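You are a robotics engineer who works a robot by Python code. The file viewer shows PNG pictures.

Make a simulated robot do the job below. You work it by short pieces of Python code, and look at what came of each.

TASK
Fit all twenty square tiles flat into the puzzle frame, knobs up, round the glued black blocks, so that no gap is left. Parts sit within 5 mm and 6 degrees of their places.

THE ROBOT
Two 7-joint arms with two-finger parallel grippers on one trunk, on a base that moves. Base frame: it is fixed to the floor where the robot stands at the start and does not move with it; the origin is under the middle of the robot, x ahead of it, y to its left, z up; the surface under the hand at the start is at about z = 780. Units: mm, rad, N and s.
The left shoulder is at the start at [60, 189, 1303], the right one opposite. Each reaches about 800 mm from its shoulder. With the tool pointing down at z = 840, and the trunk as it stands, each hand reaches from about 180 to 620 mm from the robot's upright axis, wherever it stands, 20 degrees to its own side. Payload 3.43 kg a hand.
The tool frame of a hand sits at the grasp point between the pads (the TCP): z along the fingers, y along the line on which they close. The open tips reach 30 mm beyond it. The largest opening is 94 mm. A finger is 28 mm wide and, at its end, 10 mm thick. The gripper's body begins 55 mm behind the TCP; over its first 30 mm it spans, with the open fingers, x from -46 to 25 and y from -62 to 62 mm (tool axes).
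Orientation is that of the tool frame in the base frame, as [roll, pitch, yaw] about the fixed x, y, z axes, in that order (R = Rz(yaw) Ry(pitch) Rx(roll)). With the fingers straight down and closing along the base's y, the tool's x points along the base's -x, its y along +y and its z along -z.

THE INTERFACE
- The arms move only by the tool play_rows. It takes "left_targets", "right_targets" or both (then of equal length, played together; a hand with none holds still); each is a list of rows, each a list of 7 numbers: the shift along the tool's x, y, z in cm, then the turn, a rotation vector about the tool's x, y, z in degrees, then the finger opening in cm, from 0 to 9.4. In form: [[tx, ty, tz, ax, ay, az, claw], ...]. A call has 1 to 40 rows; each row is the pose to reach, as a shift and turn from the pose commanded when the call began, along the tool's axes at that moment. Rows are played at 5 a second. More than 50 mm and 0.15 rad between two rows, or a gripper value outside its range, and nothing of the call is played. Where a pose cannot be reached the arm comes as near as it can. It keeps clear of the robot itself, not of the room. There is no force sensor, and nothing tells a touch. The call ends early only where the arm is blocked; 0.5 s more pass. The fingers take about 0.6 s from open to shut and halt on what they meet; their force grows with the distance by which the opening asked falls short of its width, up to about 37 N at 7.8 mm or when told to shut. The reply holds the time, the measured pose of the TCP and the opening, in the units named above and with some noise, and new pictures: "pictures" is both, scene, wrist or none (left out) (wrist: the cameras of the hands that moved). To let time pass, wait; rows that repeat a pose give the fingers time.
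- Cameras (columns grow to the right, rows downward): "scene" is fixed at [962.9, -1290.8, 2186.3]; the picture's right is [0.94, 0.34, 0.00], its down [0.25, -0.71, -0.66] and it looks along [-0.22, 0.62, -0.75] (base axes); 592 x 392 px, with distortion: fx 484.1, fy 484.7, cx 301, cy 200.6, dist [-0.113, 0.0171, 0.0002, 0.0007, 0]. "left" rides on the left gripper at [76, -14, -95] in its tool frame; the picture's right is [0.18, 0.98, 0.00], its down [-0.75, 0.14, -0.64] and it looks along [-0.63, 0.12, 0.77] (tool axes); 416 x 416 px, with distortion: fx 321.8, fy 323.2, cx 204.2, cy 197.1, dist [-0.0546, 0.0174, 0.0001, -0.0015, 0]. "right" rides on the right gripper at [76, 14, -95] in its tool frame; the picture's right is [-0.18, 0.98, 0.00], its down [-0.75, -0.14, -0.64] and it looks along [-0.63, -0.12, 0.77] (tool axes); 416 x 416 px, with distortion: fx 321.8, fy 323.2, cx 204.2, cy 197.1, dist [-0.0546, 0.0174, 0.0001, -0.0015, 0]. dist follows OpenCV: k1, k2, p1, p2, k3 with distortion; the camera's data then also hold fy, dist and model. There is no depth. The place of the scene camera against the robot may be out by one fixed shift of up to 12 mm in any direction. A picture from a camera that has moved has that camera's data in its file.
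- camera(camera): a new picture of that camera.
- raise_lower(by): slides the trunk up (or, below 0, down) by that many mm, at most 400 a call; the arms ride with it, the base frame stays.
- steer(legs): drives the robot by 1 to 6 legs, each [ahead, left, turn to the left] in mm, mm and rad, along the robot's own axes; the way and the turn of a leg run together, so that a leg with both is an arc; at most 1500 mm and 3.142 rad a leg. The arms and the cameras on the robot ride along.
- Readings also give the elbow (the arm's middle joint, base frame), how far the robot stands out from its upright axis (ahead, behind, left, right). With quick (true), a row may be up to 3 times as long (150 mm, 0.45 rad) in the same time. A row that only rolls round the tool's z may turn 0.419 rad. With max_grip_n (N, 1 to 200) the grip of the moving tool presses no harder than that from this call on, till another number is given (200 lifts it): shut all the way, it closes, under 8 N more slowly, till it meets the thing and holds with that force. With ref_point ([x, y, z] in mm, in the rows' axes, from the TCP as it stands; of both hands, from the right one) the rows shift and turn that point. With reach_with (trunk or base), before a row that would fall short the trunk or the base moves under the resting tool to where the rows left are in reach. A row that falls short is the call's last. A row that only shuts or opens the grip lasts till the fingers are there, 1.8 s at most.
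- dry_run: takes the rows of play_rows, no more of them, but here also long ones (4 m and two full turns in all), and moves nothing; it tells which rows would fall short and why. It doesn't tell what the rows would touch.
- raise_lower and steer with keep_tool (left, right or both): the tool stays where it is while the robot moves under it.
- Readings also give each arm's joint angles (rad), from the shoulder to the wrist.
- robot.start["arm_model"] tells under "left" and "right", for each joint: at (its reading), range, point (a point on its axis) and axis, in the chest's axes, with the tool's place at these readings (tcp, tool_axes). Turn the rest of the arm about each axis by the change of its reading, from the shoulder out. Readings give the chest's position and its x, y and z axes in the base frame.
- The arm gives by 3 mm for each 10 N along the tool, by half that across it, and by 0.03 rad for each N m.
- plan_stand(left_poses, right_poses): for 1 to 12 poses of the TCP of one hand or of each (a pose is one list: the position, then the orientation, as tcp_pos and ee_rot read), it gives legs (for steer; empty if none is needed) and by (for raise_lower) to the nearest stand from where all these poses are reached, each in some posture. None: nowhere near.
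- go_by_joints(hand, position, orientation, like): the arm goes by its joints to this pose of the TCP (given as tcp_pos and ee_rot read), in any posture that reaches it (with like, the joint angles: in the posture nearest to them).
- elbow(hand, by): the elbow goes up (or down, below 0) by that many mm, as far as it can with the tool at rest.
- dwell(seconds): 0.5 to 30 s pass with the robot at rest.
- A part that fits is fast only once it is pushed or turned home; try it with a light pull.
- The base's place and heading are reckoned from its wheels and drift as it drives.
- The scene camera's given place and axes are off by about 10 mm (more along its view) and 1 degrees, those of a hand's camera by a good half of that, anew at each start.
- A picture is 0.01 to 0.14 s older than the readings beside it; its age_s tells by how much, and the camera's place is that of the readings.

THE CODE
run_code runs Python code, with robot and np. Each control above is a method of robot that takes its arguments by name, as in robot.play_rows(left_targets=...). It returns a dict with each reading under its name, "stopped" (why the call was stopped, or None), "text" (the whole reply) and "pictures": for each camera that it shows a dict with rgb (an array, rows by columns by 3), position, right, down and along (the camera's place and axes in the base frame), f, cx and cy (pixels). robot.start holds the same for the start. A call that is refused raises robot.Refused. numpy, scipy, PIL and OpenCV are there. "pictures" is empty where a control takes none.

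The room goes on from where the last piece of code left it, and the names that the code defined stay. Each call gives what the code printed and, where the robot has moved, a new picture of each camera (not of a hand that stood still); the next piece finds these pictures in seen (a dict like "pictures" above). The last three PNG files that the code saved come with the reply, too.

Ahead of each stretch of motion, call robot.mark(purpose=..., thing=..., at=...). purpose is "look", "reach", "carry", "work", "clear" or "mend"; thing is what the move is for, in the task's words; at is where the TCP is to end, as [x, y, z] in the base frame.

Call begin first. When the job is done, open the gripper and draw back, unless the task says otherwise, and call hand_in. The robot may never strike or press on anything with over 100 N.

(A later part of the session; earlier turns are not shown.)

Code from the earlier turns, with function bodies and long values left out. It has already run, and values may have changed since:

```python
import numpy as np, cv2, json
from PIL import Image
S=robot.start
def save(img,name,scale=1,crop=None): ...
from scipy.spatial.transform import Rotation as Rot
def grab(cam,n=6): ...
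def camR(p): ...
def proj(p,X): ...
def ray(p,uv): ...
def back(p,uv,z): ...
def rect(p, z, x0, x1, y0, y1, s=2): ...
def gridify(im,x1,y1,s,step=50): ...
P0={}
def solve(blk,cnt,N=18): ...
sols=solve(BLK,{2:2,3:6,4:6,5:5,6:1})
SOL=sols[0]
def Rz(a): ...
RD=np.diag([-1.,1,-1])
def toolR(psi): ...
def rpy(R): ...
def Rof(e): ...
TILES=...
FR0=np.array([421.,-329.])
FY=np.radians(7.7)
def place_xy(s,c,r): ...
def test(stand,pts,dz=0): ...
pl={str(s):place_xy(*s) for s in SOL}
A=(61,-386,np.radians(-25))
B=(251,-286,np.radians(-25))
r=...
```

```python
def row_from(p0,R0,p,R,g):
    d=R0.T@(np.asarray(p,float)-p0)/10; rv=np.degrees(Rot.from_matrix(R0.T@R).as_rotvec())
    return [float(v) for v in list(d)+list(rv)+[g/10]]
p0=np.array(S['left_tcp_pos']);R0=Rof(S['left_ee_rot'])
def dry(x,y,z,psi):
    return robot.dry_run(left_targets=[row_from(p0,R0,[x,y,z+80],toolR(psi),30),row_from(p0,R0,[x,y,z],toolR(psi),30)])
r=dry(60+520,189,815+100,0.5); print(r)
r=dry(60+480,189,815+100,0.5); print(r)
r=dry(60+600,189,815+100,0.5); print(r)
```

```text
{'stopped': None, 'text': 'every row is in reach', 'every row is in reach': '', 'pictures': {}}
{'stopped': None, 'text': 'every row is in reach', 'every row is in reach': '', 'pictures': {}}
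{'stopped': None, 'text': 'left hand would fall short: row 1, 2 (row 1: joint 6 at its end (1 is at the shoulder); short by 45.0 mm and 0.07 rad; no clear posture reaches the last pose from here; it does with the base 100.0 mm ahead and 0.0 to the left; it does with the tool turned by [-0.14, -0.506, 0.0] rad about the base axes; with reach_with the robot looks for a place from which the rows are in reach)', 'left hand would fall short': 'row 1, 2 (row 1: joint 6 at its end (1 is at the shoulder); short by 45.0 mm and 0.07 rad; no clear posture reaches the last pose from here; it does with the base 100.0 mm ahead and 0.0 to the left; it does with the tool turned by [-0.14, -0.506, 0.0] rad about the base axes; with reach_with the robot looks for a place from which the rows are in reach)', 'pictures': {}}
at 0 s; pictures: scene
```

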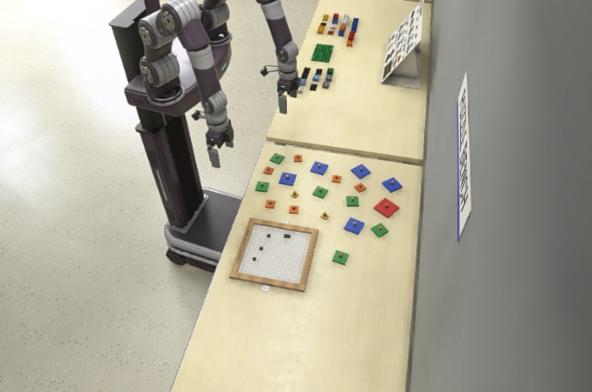

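```python
def test2(stand,pts,dz=0):
    out=[]
    for n,(x,y) in pts.items():
        p=Rz(-stand[2])@np.array([x-stand[0],y-stand[1],815-dz])
        r=dry(*p,FY-stand[2])
        if 'every row' not in r['text']: out.append((n,int(np.hypot(p[0]-60,p[1]-189)),r['text'][28:110]))
    return out
A=(61,-376,np.radians(-25)); B=(251,-286,np.radians(-25))
for dz in (-80,-120):
    print('A',dz,test2(A,{k:v[1:] for k,v in TILES.items() if v[1]<700},dz),test2(A,pl,dz))
    print('B',dz,test2(B,{k:v[1:] for k,v in TILES.items() if v[1]>600},dz),test2(B,pl,dz))
for st in (A,B):
    sh=np.array(st[:2])+Rz(st[2])[:2,:2]@[60,189]
    print(sh,{k:int(np.linalg.norm(np.array(v[1:])-sh)) for k,v in TILES.items()},{k:int(np.linalg.norm(v-sh)) for k,v in pl.items()})
```

```text
A -80 [] []
B -80 [] [('(3, 0, 0)', 211, "row 1 (row 1: the arm would meet the robot's body; short by 57.0 mm and 0.14 rad; ")]
A -120 [('G6', 198, "row 1, 2 (row 1: the arm would meet the robot's body; short by 105.0 mm and 0.175 ")] []
B -120 [] [('(3, 0, 0)', 211, "row 1, 2 (row 1: the arm would meet the robot's body; short by 59.0 mm and 0.157 r"), ('(5, 3, 0)', 261, "row 1, 2 (row 1: the arm would meet the robot's body; short by 17.0 mm and 0.052 r"), ('(3, 0, 3)', 219, "row 1, 2 (row 1: the arm would meet the robot's body; short by 23.0 mm and 0.07 ra")]
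[ 195.25331869 -230.06492395] {'B1': 717, 'R1': 686, 'G1': 674, 'B2': 579, 'G2': 587, 'B3': 605, 'O1': 589, 'G3': 556, 'Y1': 455, 'O2': 501, 'G4': 431, 'B4': 444, 'O3': 335, 'Y2': 332, 'O4': 383, 'B5': 306, 'O5': 242, 'G5': 308, 'O6': 244, 'G6': 198} {'(3, 0, 0)': 271, '(5, 3, 0)': 309, '(4, 8, 0)': 341, '(3, 12, 0)': 369, '(3, 15, 0)': 398, '(3, 0, 3)': 302, '(5, 13, 3)': 418, '(4, 9, 4)': 384, '(5, 4, 5)': 364, '(4, 0, 6)': 342, '(4, 9, 8)': 420, '(5, 13, 8)': 460, '(2, 0, 10)': 370, '(4, 3, 10)': 401, '(2, 7, 10)': 409, '(3, 0, 12)': 400, '(6, 7, 12)': 462, '(5, 13, 13)': 505, '(4, 3, 14)': 444, '(3, 0, 15)': 433}
[ 385.25331869 -140.06492395] {'B1': 508, 'R1': 484, 'G1': 487, 'B2': 396, 'G2': 444, 'B3': 395, 'O1': 379, 'G3': 353, 'Y1': 272, 'O2': 291, 'G4': 224, 'B4': 239, 'O3': 162, 'Y2': 131, 'O4': 202, 'B5': 99, 'O5': 92, 'G5': 159, 'O6': 86, 'G6': 11} {'(3, 0, 0)': 211, '(5, 3, 0)': 261, '(4, 8, 0)': 313, '(3, 12, 0)': 355, '(3, 15, 0)': 391, '(3, 0, 3)': 219, '(5, 13, 3)': 385, '(4, 9, 4)': 334, '(5, 4, 5)': 287, '(4, 0, 6)': 240, '(4, 9, 8)': 349, '(5, 13, 8)': 401, '(2, 0, 10)': 248, '(4, 3, 10)': 295, '(2, 7, 10)': 321, '(3, 0, 12)': 271, '(6, 7, 12)': 365, '(5, 13, 13)': 425, '(4, 3, 14)': 323, '(3, 0, 15)': 295}
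at 0 s; pictures: scene
```

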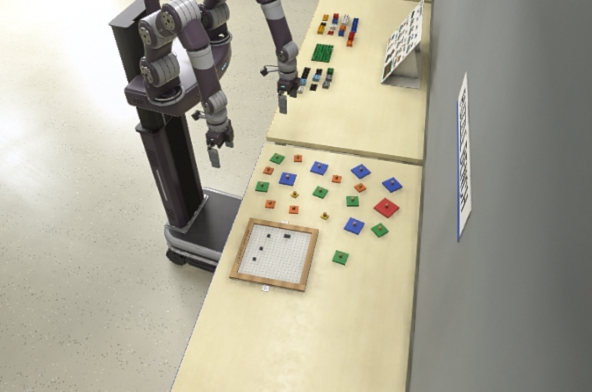

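```python
def leg(dx,dy,th):
    if abs(th)<1e-6: return [float(dx),float(dy),0.]
    V=np.array([[np.sin(th)/th,-(1-np.cos(th))/th],[(1-np.cos(th))/th,np.sin(th)/th]])
    a=np.linalg.solve(V,[dx,dy]); return [float(a[0]),float(a[1]),float(th)]
robot.mark(purpose="reach",thing="square tiles and puzzle frame",at=[462,-478,986])
r=robot.steer(legs=[[0,-170,0],leg(61,-206,np.radians(-25))]); print(r['text'])
VIEWS=[]
def shot(tag,rd,n=4):
    p,_=grab('left',n); p['tag']=tag; p['tcp']=np.array(rd['left_tcp_pos']); p['R']=Rof(rd['left_ee_rot']); p['gap']=rd['left_finger_gap']; p['q']=np.array(rd['left_joint angles']); p['base']=rd['robot x, y, heading']; p['chest']=rd['chest position']
    VIEWS.append(p); return p
if not r['stopped']:
    shot('A_high',r)
    r=robot.raise_lower(by=-80); print(r['text'])
    shot('A_low',r)
    save(VIEWS[0]['rgb'],'a.png',2.5); save(VIEWS[1]['rgb'],'b.png',2.5)
```

```text
clock: 3.4
left_tcp_pos: [456.8, -485.1, 1067.5]
left_ee_rot: [3.141, -0.002, 2.691]
left_finger_gap: 93.8
left_joint angles: [-0.314, 0.524, 0.394, 1.829, -0.002, 0.394, 0.314]
left_elbow: [360.6, -391.1, 1508.7]
right_tcp_pos: [209.8, -762.8, 1084.4]
right_ee_rot: [3.141, -0.003, 2.691]
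right_finger_gap: 93.8
right_joint angles: [0.354, 0.264, 0.478, 2.208, 0.003, 0.192, -0.358]
right_elbow: [152.5, -700.2, 1550.7]
trunk travel left (down, up): [-875.0, 115.0]
robot x, y, heading: [56.6, -378.5, -0.456]
stands out: [457.0, 249.0, 271.0, 342.0]
chest position: [58.7, -380.3, 1303.2]
chest axes: [[0.8998, -0.4363, -0.0013], [0.4363, 0.8998, 0.0005], [0.001, -0.001, 1.0]]
clock: 5.0
left_tcp_pos: [457.2, -486.8, 987.7]
left_ee_rot: [3.141, -0.002, 2.691]
left_finger_gap: 93.8
left_joint angles: [-0.314, 0.522, 0.401, 1.824, -0.002, 0.396, 0.316]
left_elbow: [358.7, -392.8, 1427.1]
right_tcp_pos: [209.6, -763.2, 1004.1]
right_ee_rot: [3.141, -0.003, 2.691]
right_finger_gap: 93.8
right_joint angles: [0.356, 0.265, 0.478, 2.208, 0.002, 0.19, -0.358]
right_elbow: [152.8, -698.3, 1470.4]
trunk travel left (down, up): [-795.0, 195.0]
robot x, y, heading: [56.7, -378.3, -0.456]
stands out: [457.0, 249.0, 271.0, 342.0]
chest position: [59.0, -380.1, 1224.3]
chest axes: [[0.8998, -0.4363, -0.0012], [0.4363, 0.8998, 0.0006], [0.0008, -0.0011, 1.0]]
at 5 s; pictures: scene, right, left, a.png, b.png
```

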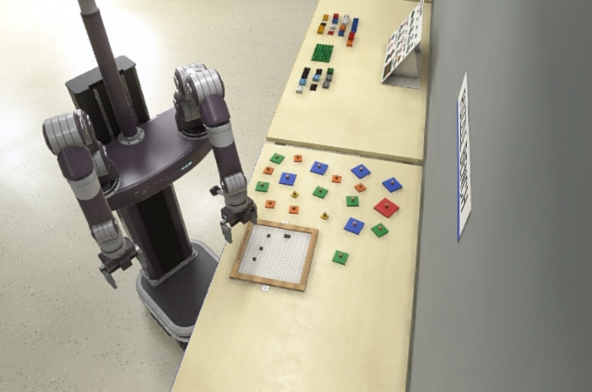

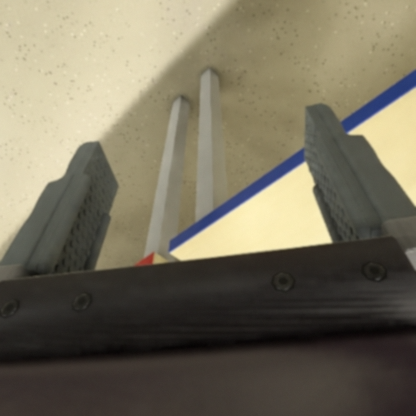

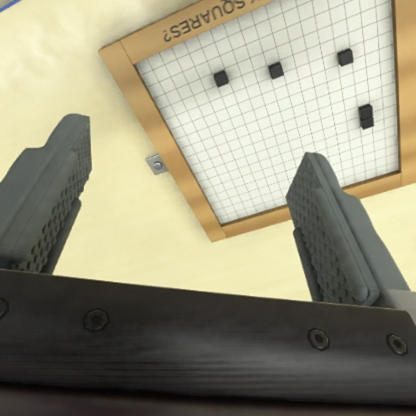

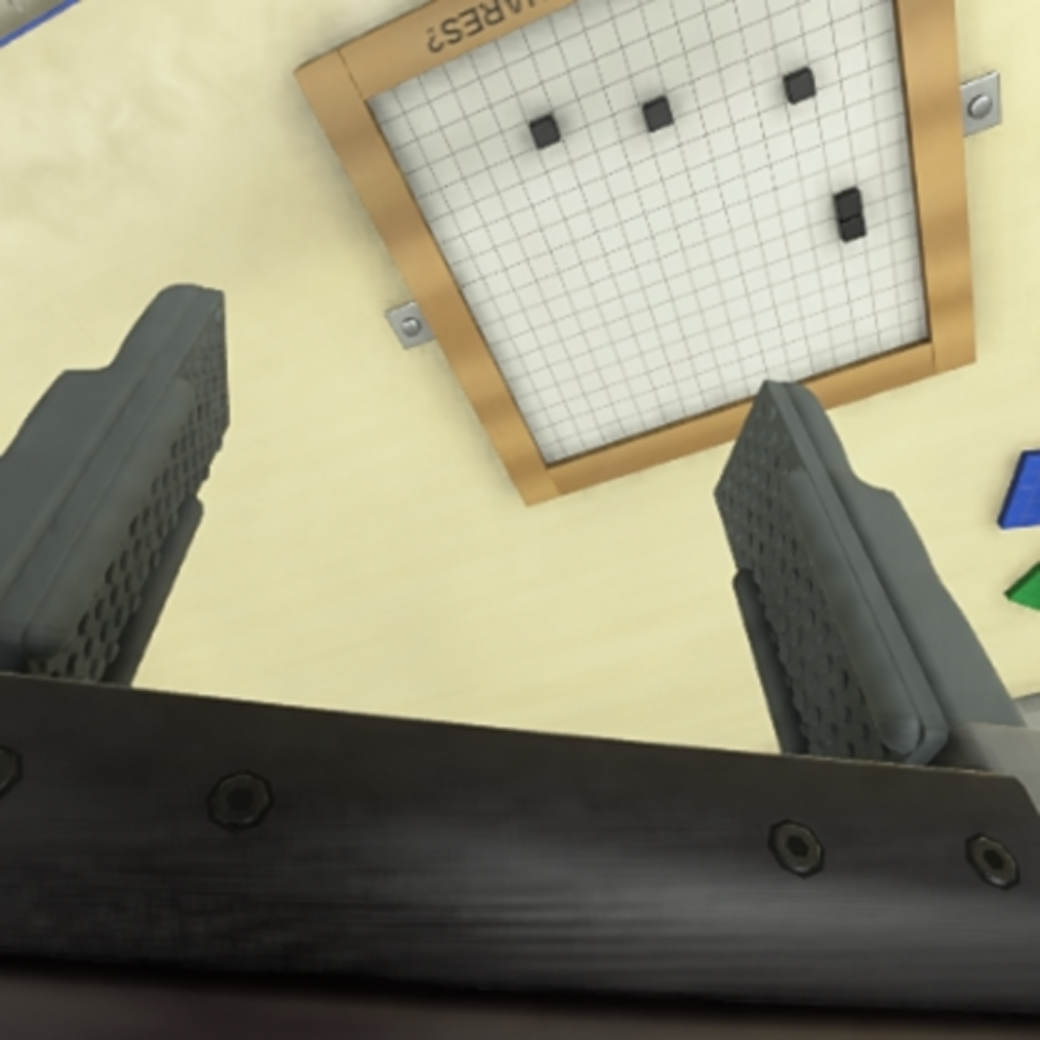

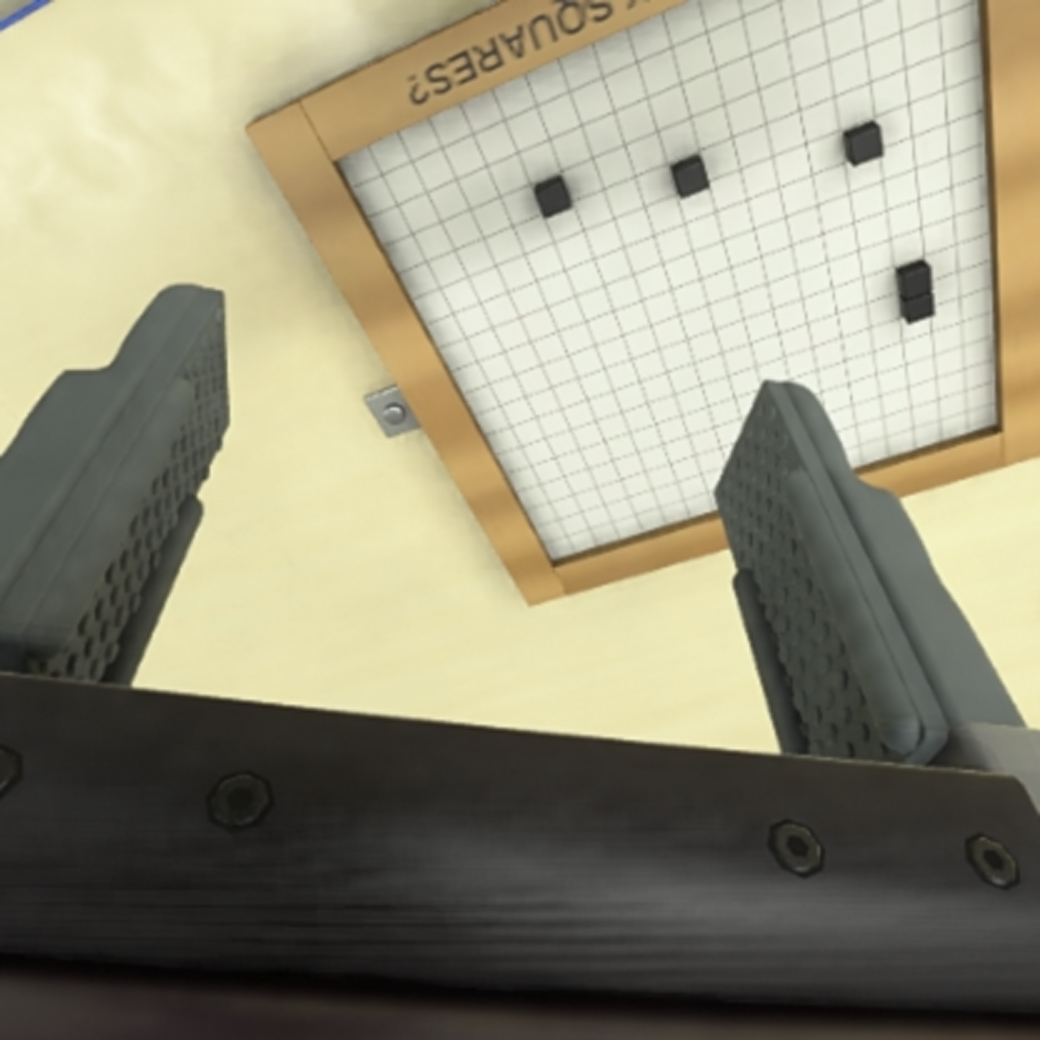

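```python
from scipy.optimize import least_squares
from scipy.ndimage import map_coordinates
INT=dict(f=321.8,fy=323.2,cx=204.2,cy=197.1,dist=np.array([-0.0546,0.0174,0.0001,-0.0015,0.]))
def pj(Xc):
    x=Xc[...,0]/Xc[...,2]; y=Xc[...,1]/Xc[...,2]; k1,k2,p1,p2,k3=INT['dist']; r2=x*x+y*y
    d=1+k1*r2+k2*r2*r2
    return np.stack([INT['f']*(x*d+2*p1*x*y+p2*(r2+2*x*x))+INT['cx'],INT['fy']*(y*d+p1*(r2+2*y*y)+2*p2*x*y)+INT['cy']],-1)
def T(R=np.eye(3),t=(0,0,0)):
    M=np.eye(4);M[:3,:3]=R;M[:3,3]=t;return M
def Tv(v): return T(Rot.from_rotvec(v[3:6]).as_matrix(),v[:3])
def vT(M): return np.r_[M[:3,3],Rot.from_matrix(M[:3,:3]).as_rotvec()]
def ap(M,X): return np.asarray(X)@M[:3,:3].T+M[:3,3]
inv=np.linalg.inv
def camT(p): return T(camR(p).T,p['position'])   # cam->world, nominal
def Txy(x,y,z,a): return T(Rz(a),(x,y,z))
def samp(img,uv):
    uv=np.asarray(uv)
    return np.stack([map_coordinates(img[...,c],[uv[...,1],uv[...,0]],order=1,mode='nearest') for c in range(3)],-1)
def grid_pts():
    P=[];D=[]
    for i in range(1,18):
        for j in range(18):
            for f in (.33,.67):
                P.append([i*12,-(j+f)*12,0]);D.append([0,1,0]);P.append([(j+f)*12,-i*12,0]);D.append([1,0,0])
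    return np.array(P,float),np.array(D,float)
GP,GD=grid_pts()
def ridge(img,M,P,D,w=3.,minc=8):
    # M: object->cam
    Xc=ap(M,P); uv=pj(Xc); t=pj(ap(M,P+D*.5))-uv; t/=np.linalg.norm(t,axis=1)[:,None]; n=np.c_[-t[:,1],t[:,0]]
    s=np.arange(-w,w+.01,.25)
    pr=np.mean([samp(img,uv[:,None]+n[:,None]*s[None,:,None]+t[:,None]*k) for k in (-1,0,1)],0)
    L=pr.mean(-1); a=L[:,:2].mean(1); b=L[:,-2:].mean(1)
    bg=a[:,None]+(b-a)[:,None]*np.linspace(0,1,len(s))[None]; d=bg-L
    mx=d.max(1); wgt=np.clip(d-0.3*mx[:,None],0,None); off=(wgt*s).sum(1)/(wgt.sum(1)+1e-9)
    sd=np.sqrt((wgt*(s-off[:,None])**2).sum(1)/(wgt.sum(1)+1e-9))
    chroma=(pr.max(-1)-pr.min(-1)).max(1)
    ok=(mx>minc)&(abs(a-b)<14)&(np.minimum(a,b)>140)&(sd<.8)&(chroma<32)&(uv.min(1)>4)&(uv.max(1)<411)&(Xc[:,2]>20)
    return uv+n*off[:,None],n,ok
def fit_grid(img,M,its=(4,3,2.5,2.5)):
    for w in its:
        m,n,ok=ridge(img,M,GP,GD,w)
        f=lambda v:((pj(ap(M@Tv(v),GP[ok]))-m[ok])*n[ok]).sum(1)
        s=least_squares(f,np.zeros(6),loss='soft_l1',f_scale=.2,x_scale=[1,1,1,.01,.01,.01]); M=M@Tv(s.x)
    return M,ok.sum(),np.std(s.fun)
def pnp(P,uv,M0):
    s=least_squares(lambda v:(pj(ap(M0@Tv(v),P))-uv).ravel(),np.zeros(6),x_scale=[1,1,1,.01,.01,.01]); return M0@Tv(s.x),s.fun
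Pk=np.array([[0,-216,0],[216,-216,0],[216,0,0],[42,-150,6],[54,-102,6],[66,-42,6],[126,-30,6]],float)
U=[np.array([[374,100],[550,461],[926,339],[545,133],[658,116],[800,88],[849,207]]),np.array([[342,160],[557,561],[997,426],[553,199],[692,179],[864,147],[915,283]])]
for v,u in zip(VIEWS,U):
    M0=inv(camT(v))@Txy(*FR0,783,FY)
    M,res=pnp(Pk,(u+.5)/2.5-.5,M0); print(np.round(res,1))
    M,n,sd=fit_grid(v['rgbf'],M); v['MF']=M
    W=camT(v)@M; print(n,sd,W[:3,3],np.degrees(rpy(W[:3,:3])),'cam in F',inv(M)[:3,3])
    print('nominal hand-eye',np.round(vT(inv(T(v['R'],v['tcp']))@camT(v)),4))
```

```text
[-0.4 -0.5 -0.1  0.1  0.5 -0.3  0.6  0.2 -0.   0.3 -0.4  0.4 -0.1 -0.2]
1064 0.0995499205052739 [ 422.86873669 -336.39879852  786.92396852] [-0.28692352  0.2439417   7.49420594] cam in F [ -60.00435331 -126.41761049  373.29556189]
nominal hand-eye [ 75.9061 -17.025  -93.4585  -0.5816  -0.4814   1.3261]
[-0.  -0.4 -0.4  0.   0.1 -0.1  0.6  0.4 -0.5  0.3 -0.3 -0.1  0.4 -0.3]
1038 0.0896284013958574 [ 422.35779847 -335.02884879  786.5937967 ] [-0.1829309   0.23452821  7.52168543] cam in F [ -60.19671975 -125.66110505  293.86256096]
nominal hand-eye [ 78.3854 -15.1143 -93.2524  -0.582   -0.4801   1.3259]
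at 5 s; pictures: none, as the robot has not moved
```

```python
HUE={2:(20,32),3:(5,16),4:(50,80),5:(105,125),6:(170,184)}
def cmask(rgb,s,smin=None):
    hsv=cv2.cvtColor(rgb,cv2.COLOR_RGB2HSV).astype(int); h=hsv[...,0]; lo,hi=HUE[s]
    m=((h>=lo)&(h<=hi))|((h+180>=lo)&(h+180<=hi))
    return m&(hsv[...,1]>(smin or {2:150,3:140,4:80,5:90,6:120}[s]))&(hsv[...,2]>50)
def rough(p,s,x,y,z=786,W=60):
    im=rect(p,z,x-W,x+W,y-W,y+W,3); m=cmask(im,s).astype(np.uint8)
    m=cv2.morphologyEx(m,cv2.MORPH_OPEN,np.ones((5,5),np.uint8))
    cs,_=cv2.findContours(m,cv2.RETR_EXTERNAL,cv2.CHAIN_APPROX_NONE)
    if not cs: return None
    c=max(cs,key=cv2.contourArea); (u,v),(a,b),ang=cv2.minAreaRect(c)
    return np.round([x+W-(v+.5)/3,y+W-(u+.5)/3,((-ang+45)%90)-45,a/3,b/3],1)
RO={}
for k,(s,x,y) in TILES.items():
    RO[k]=[rough(P0['scene'],s,x,y+28),rough(P0['left'],s,x,y),rough(P0['right'],s,x,y)]
    print(k,*RO[k])
```

```text
B1 [861.8  62.7 -39.8  57.3  58.7] [860.   37.7 -39.5  61.2  64.1] None
R1 [867.1 -62.  -25.   68.2  67.1] [864.4 -85.1 -24.   69.7  68.9] None
G1 [ 869.1 -175.   -39.    48.4   48.2] None None
B2 [ 775.4 -188.1   -8.1   58.5   55.9] None None
G2 [ 767.7 -339.6   -2.    46.3   45.2] None None
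B3 [725.   93.2 -35.5  57.9  58.4] [722.6  66.7 -35.5  60.   62.1] None
O1 [746.3   4.3 -37.7  35.3  35.4] [744.1 -19.7 -36.9  37.3  41. ] None
G3 [736.3 -72.9  19.2  45.2  48.4] [744.3 -76.7 -19.2  16.5  34.8] None
Y1 [ 659.  -182.5    0.    18.    13.7] None [ 641.5 -205.3  -18.4   23.5   25. ]
O2 [644.4  17.2   7.2  31.3  35.6] [642.2  -7.8   7.4  39.3  36.5] None
G4 [605.6 -71.8  -6.2  46.8  45.6] [ 585.2 -113.8  -24.    11.3   19.2] None
B4 [559.6  52.7  -3.1  56.9  55.5] [558.2  25.8  -3.   58.2  60.6] [559.8  -5.6  12.3  34.1   9.3]
O3 [ 539.  -191.1   14.6   30.6   35.2] None [ 525.6 -213.3   15.6   37.2   34.2]
Y2 [ 517.  -119.1    4.9   15.3   22.1] [ 515.6 -142.8  -15.5   23.3   26.4] None
O4 [458.8  76.6  19.7  29.2  36.1] [457.5  49.2  19.7  35.8  35.3] None
B5 [459.9 -47.4   6.5  55.4  57.5] [459.  -73.8   6.   59.4  60.2] [450.4 -75.4   5.6  57.8  57.2]
O5 [ 444.  -195.4   11.3   32.6   35.4] None [ 433.8 -217.4   11.1   36.3   34.4]
G5 [377.1  47.6  -8.1  47.7  46.4] [398.6  20.4  10.3  14.2  45.3] None
O6 [370.3 -31.3   2.1  31.9  33.6] None [362.5 -59.1   2.3  35.4  36.6]
G6 [ 380.2 -120.4   14.7   46.7   49.1] None [ 372.8 -146.4   10.7   46.    45.7]
at 5 s; pictures: none, as the robot has not moved
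```

```python
CMD=dict(p=np.array([457.,-486.,987.5]),psi=2.691-np.pi,g=94.)
def Tcmd(): return T(toolR(CMD['psi']),CMD['p'])
def mj(t): t=np.clip(t,0,1); return t*t*(3-2*t)
def rows_of(path):
    R0=toolR(CMD['psi']); return [row_from(CMD['p'],R0,p,toolR(a),g) for p,a,g in path]
LOG=[]
def play(path,dryfirst=True,**kw):
    global LAST
    rows=rows_of(path); assert len(rows)<=40,len(rows)
    if dryfirst:
        d=robot.dry_run(left_targets=rows)
        if 'every row' not in d['text']: raise RuntimeError(d['text'])
    r=robot.play_rows(left_targets=rows,**kw); LAST=r
    CMD.update(p=np.array(path[-1][0],float),psi=float(path[-1][1]),g=float(path[-1][2]))
    LOG.append((dict(CMD),r['left_tcp_pos'],r['left_ee_rot'],r['left_finger_gap'],r['stopped']))
    e=Rot.from_matrix(Rof(r['left_ee_rot'])@toolR(CMD['psi']).T).as_rotvec()
    print('t',r['clock'],'rows',len(rows),'cmd',np.round(CMD['p'],1),round(np.degrees(CMD['psi']),1),'err',np.round(np.array(r['left_tcp_pos'])-CMD['p'],1),np.round(e,3),'gap',r['left_finger_gap'],'stopped',r['stopped'])
    if r['stopped']: print(r['text']); raise RuntimeError('stopped')
    return r
def line(p0,a0,g0,p1,a1,g1,v=200.,w=0.6,nmin=2):
    p0=np.array(p0,float);p1=np.array(p1,float)
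    n=int(max(nmin,np.ceil(1.5*np.linalg.norm(p1-p0)/v*5),np.ceil(1.5*abs(a1-a0)/w*5)))
    return [(p0+(p1-p0)*mj(i/n),a0+(a1-a0)*mj(i/n),g0+(g1-g0)*mj(i/n)) for i in range(1,n+1)]
def cur(): return CMD['p'].copy(),CMD['psi'],CMD['g']
def snap(tag,n=4):
    p=shot(tag,LAST,n); p['Tc']=Tcmd(); p['gc']=CMD['g']; return p
VIEWS[1]['Tc']=Tcmd()
tgt=[436,-222,875]
robot.mark(purpose="reach",thing="orange tile",at=tgt)
play(line(*cur(),tgt,np.radians(11),36))
v=snap('hover O5'); save(v['rgb'],'a.png',2.5)
```

```text
t 9.0 rows 11 cmd [ 436. -222.  875.] 11.0 err [-0.6  3.1 -1.7] [ 0.001 -0.001  0.001] gap 36.0 stopped None
at 9 s; pictures: scene, left, a.png
```

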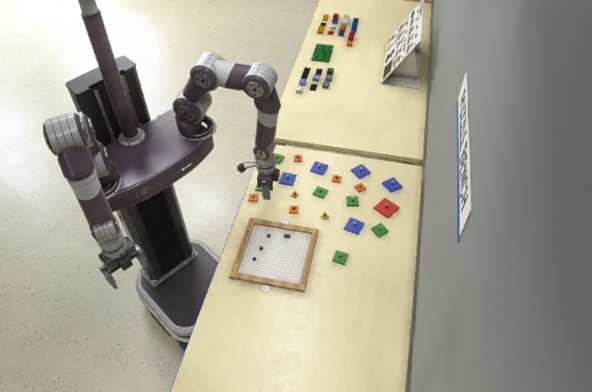

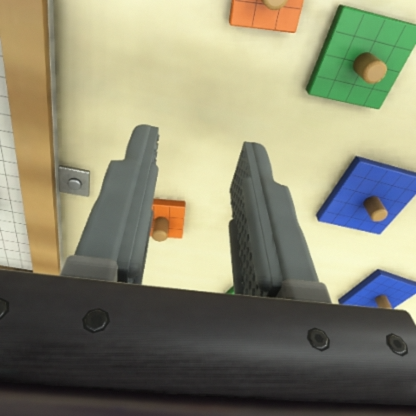

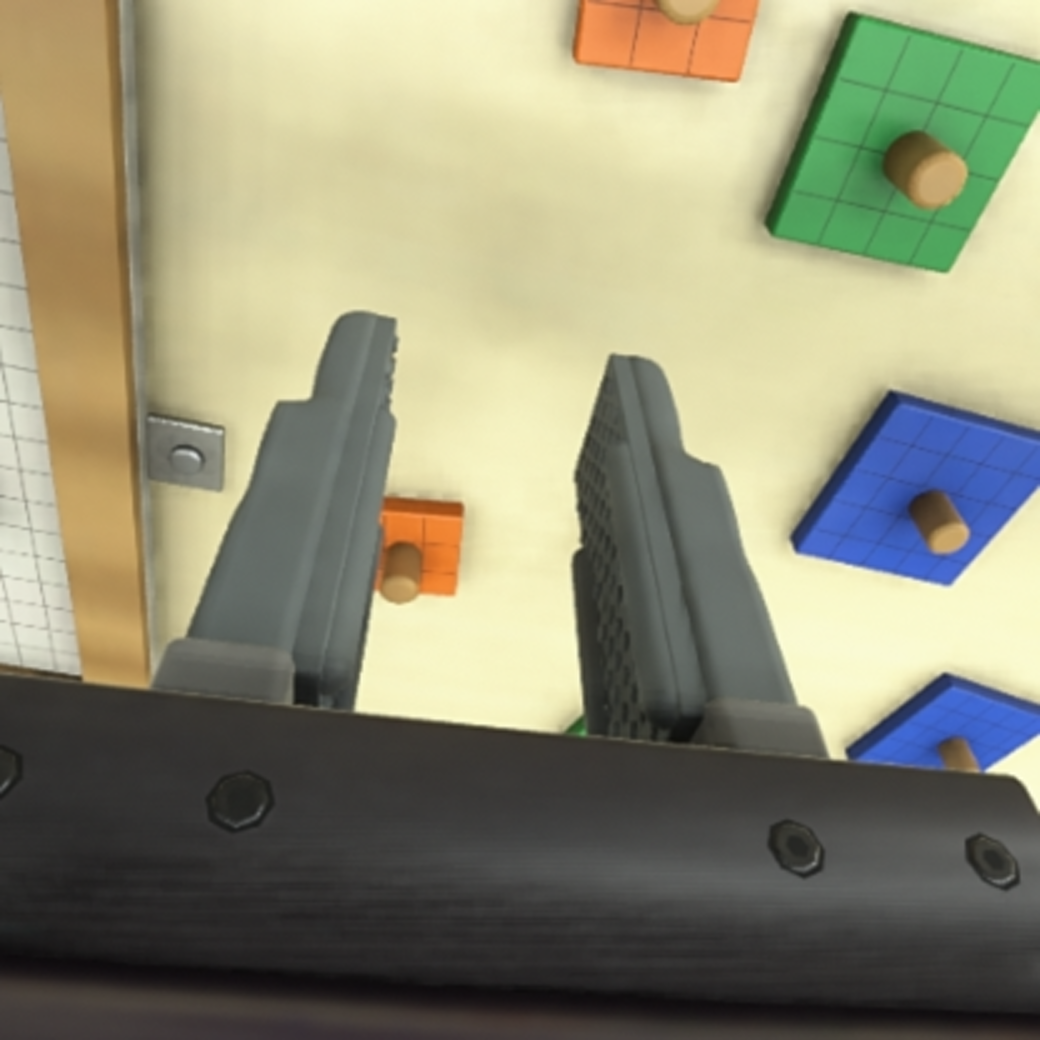

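```python
ps,_=grab('scene',8)
a=P0['scene']['rgb'][135:305,215:425]; b=ps['rgb'][135:305,215:425]
save(np.concatenate([a,b],1),'a.png',3.5)
Image.fromarray(gridify(rect(ps,785,280,920,-600,140,1.6),920,140,1.6)).save('b.png')
Image.fromarray(gridify(rect(v,786,340,700,-400,-20,2.5),700,-20,2.5)).save('c.png')
print(LAST['text'])
```

```text
clock: 9.0
left_tcp_pos: [435.4, -218.9, 873.3]
left_ee_rot: [3.141, 0.001, -2.949]
left_finger_gap: 36.0
left_joint angles: [0.517, 0.522, 0.862, 1.888, -0.012, -0.134, 0.14]
left_elbow: [436.4, -219.1, 1352.2]
right_tcp_pos: [211.3, -762.1, 1005.2]
right_ee_rot: [-3.14, -0.003, 2.691]
right_finger_gap: 93.8
right_joint angles: [0.354, 0.307, 0.393, 2.258, 0.002, 0.185, -0.356]
right_elbow: [153.6, -703.2, 1472.4]
left joints allow a turn about the tool's z of: [5.934, -5.585]
trunk travel left (down, up): [-792.0, 198.0]
robot x, y, heading: [56.7, -378.4, -0.456]
stands out: [354.0, 250.0, 376.0, 341.0]
chest position: [58.1, -378.7, 1219.4]
chest axes: [[0.8998, -0.4363, -0.0012], [0.4363, 0.8998, -0.0002], [0.0011, -0.0004, 1.0]]
at 9 s; pictures: a.png, b.png, c.png
```

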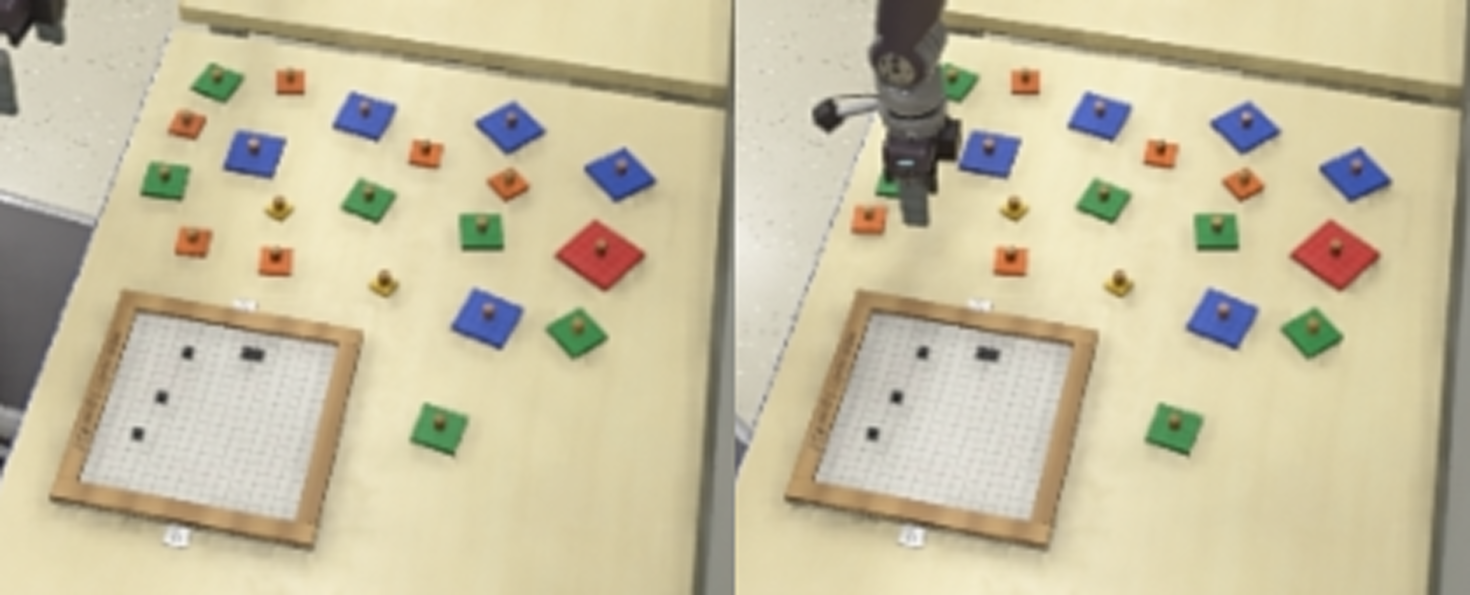

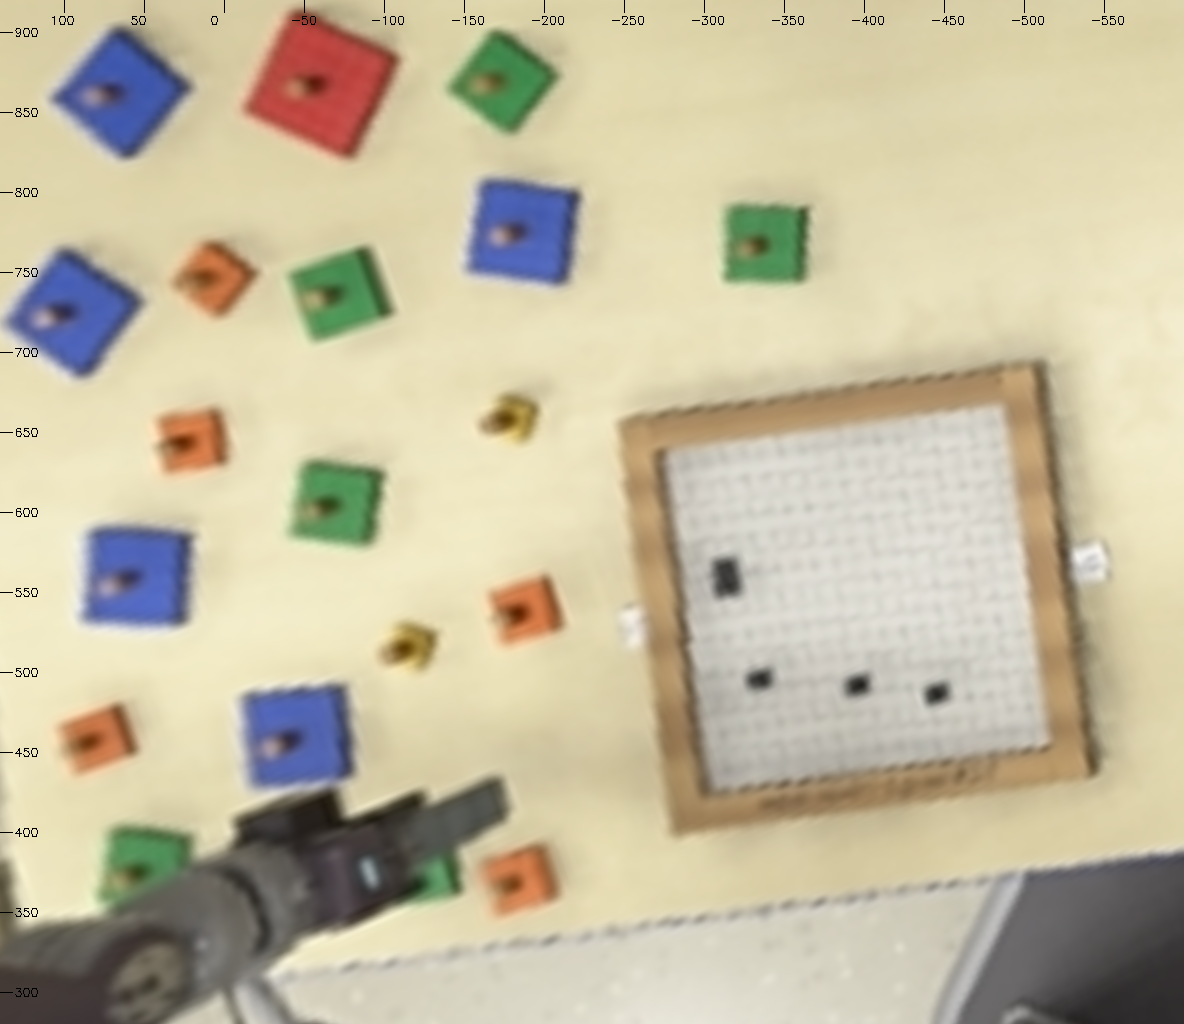

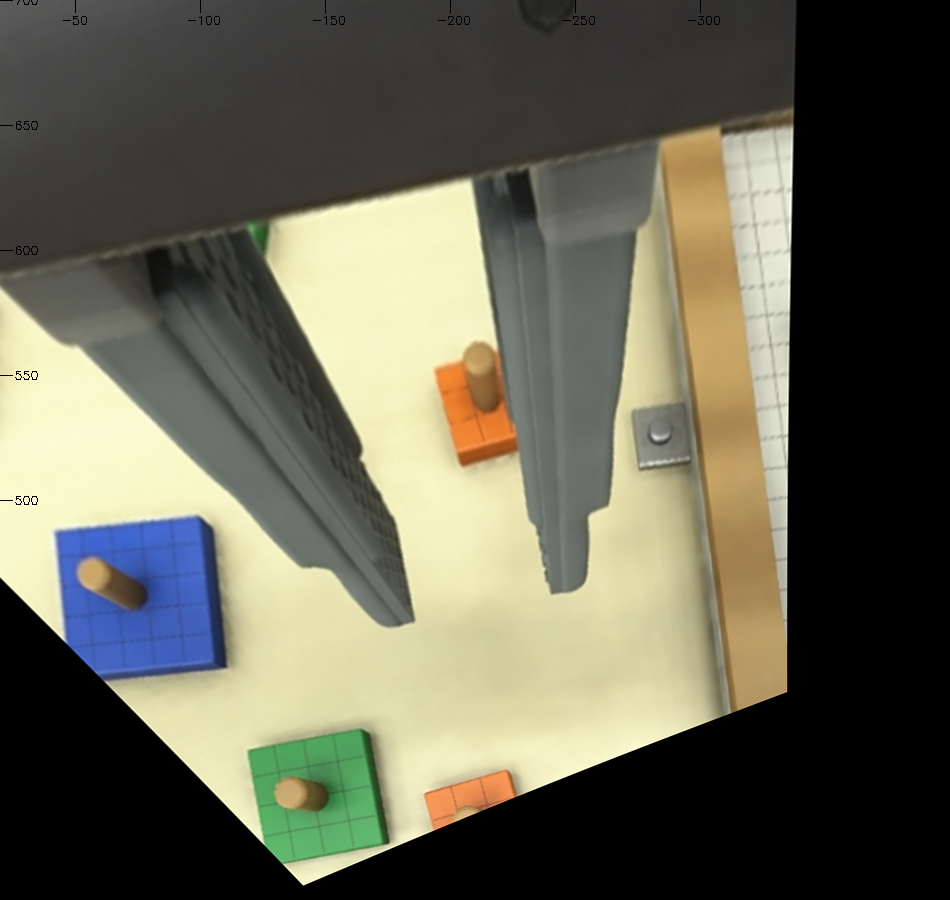

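```python
save(v['rgb'],'a.png',8,(296,0,416,120))
save(v['rgb'],'b.png',7,(110,110,300,250))
save(VIEWS[1]['rgb'],'c.png',7,(260,30,416,190))
```

```text
at 9 s; pictures: a.png, b.png, c.png
```

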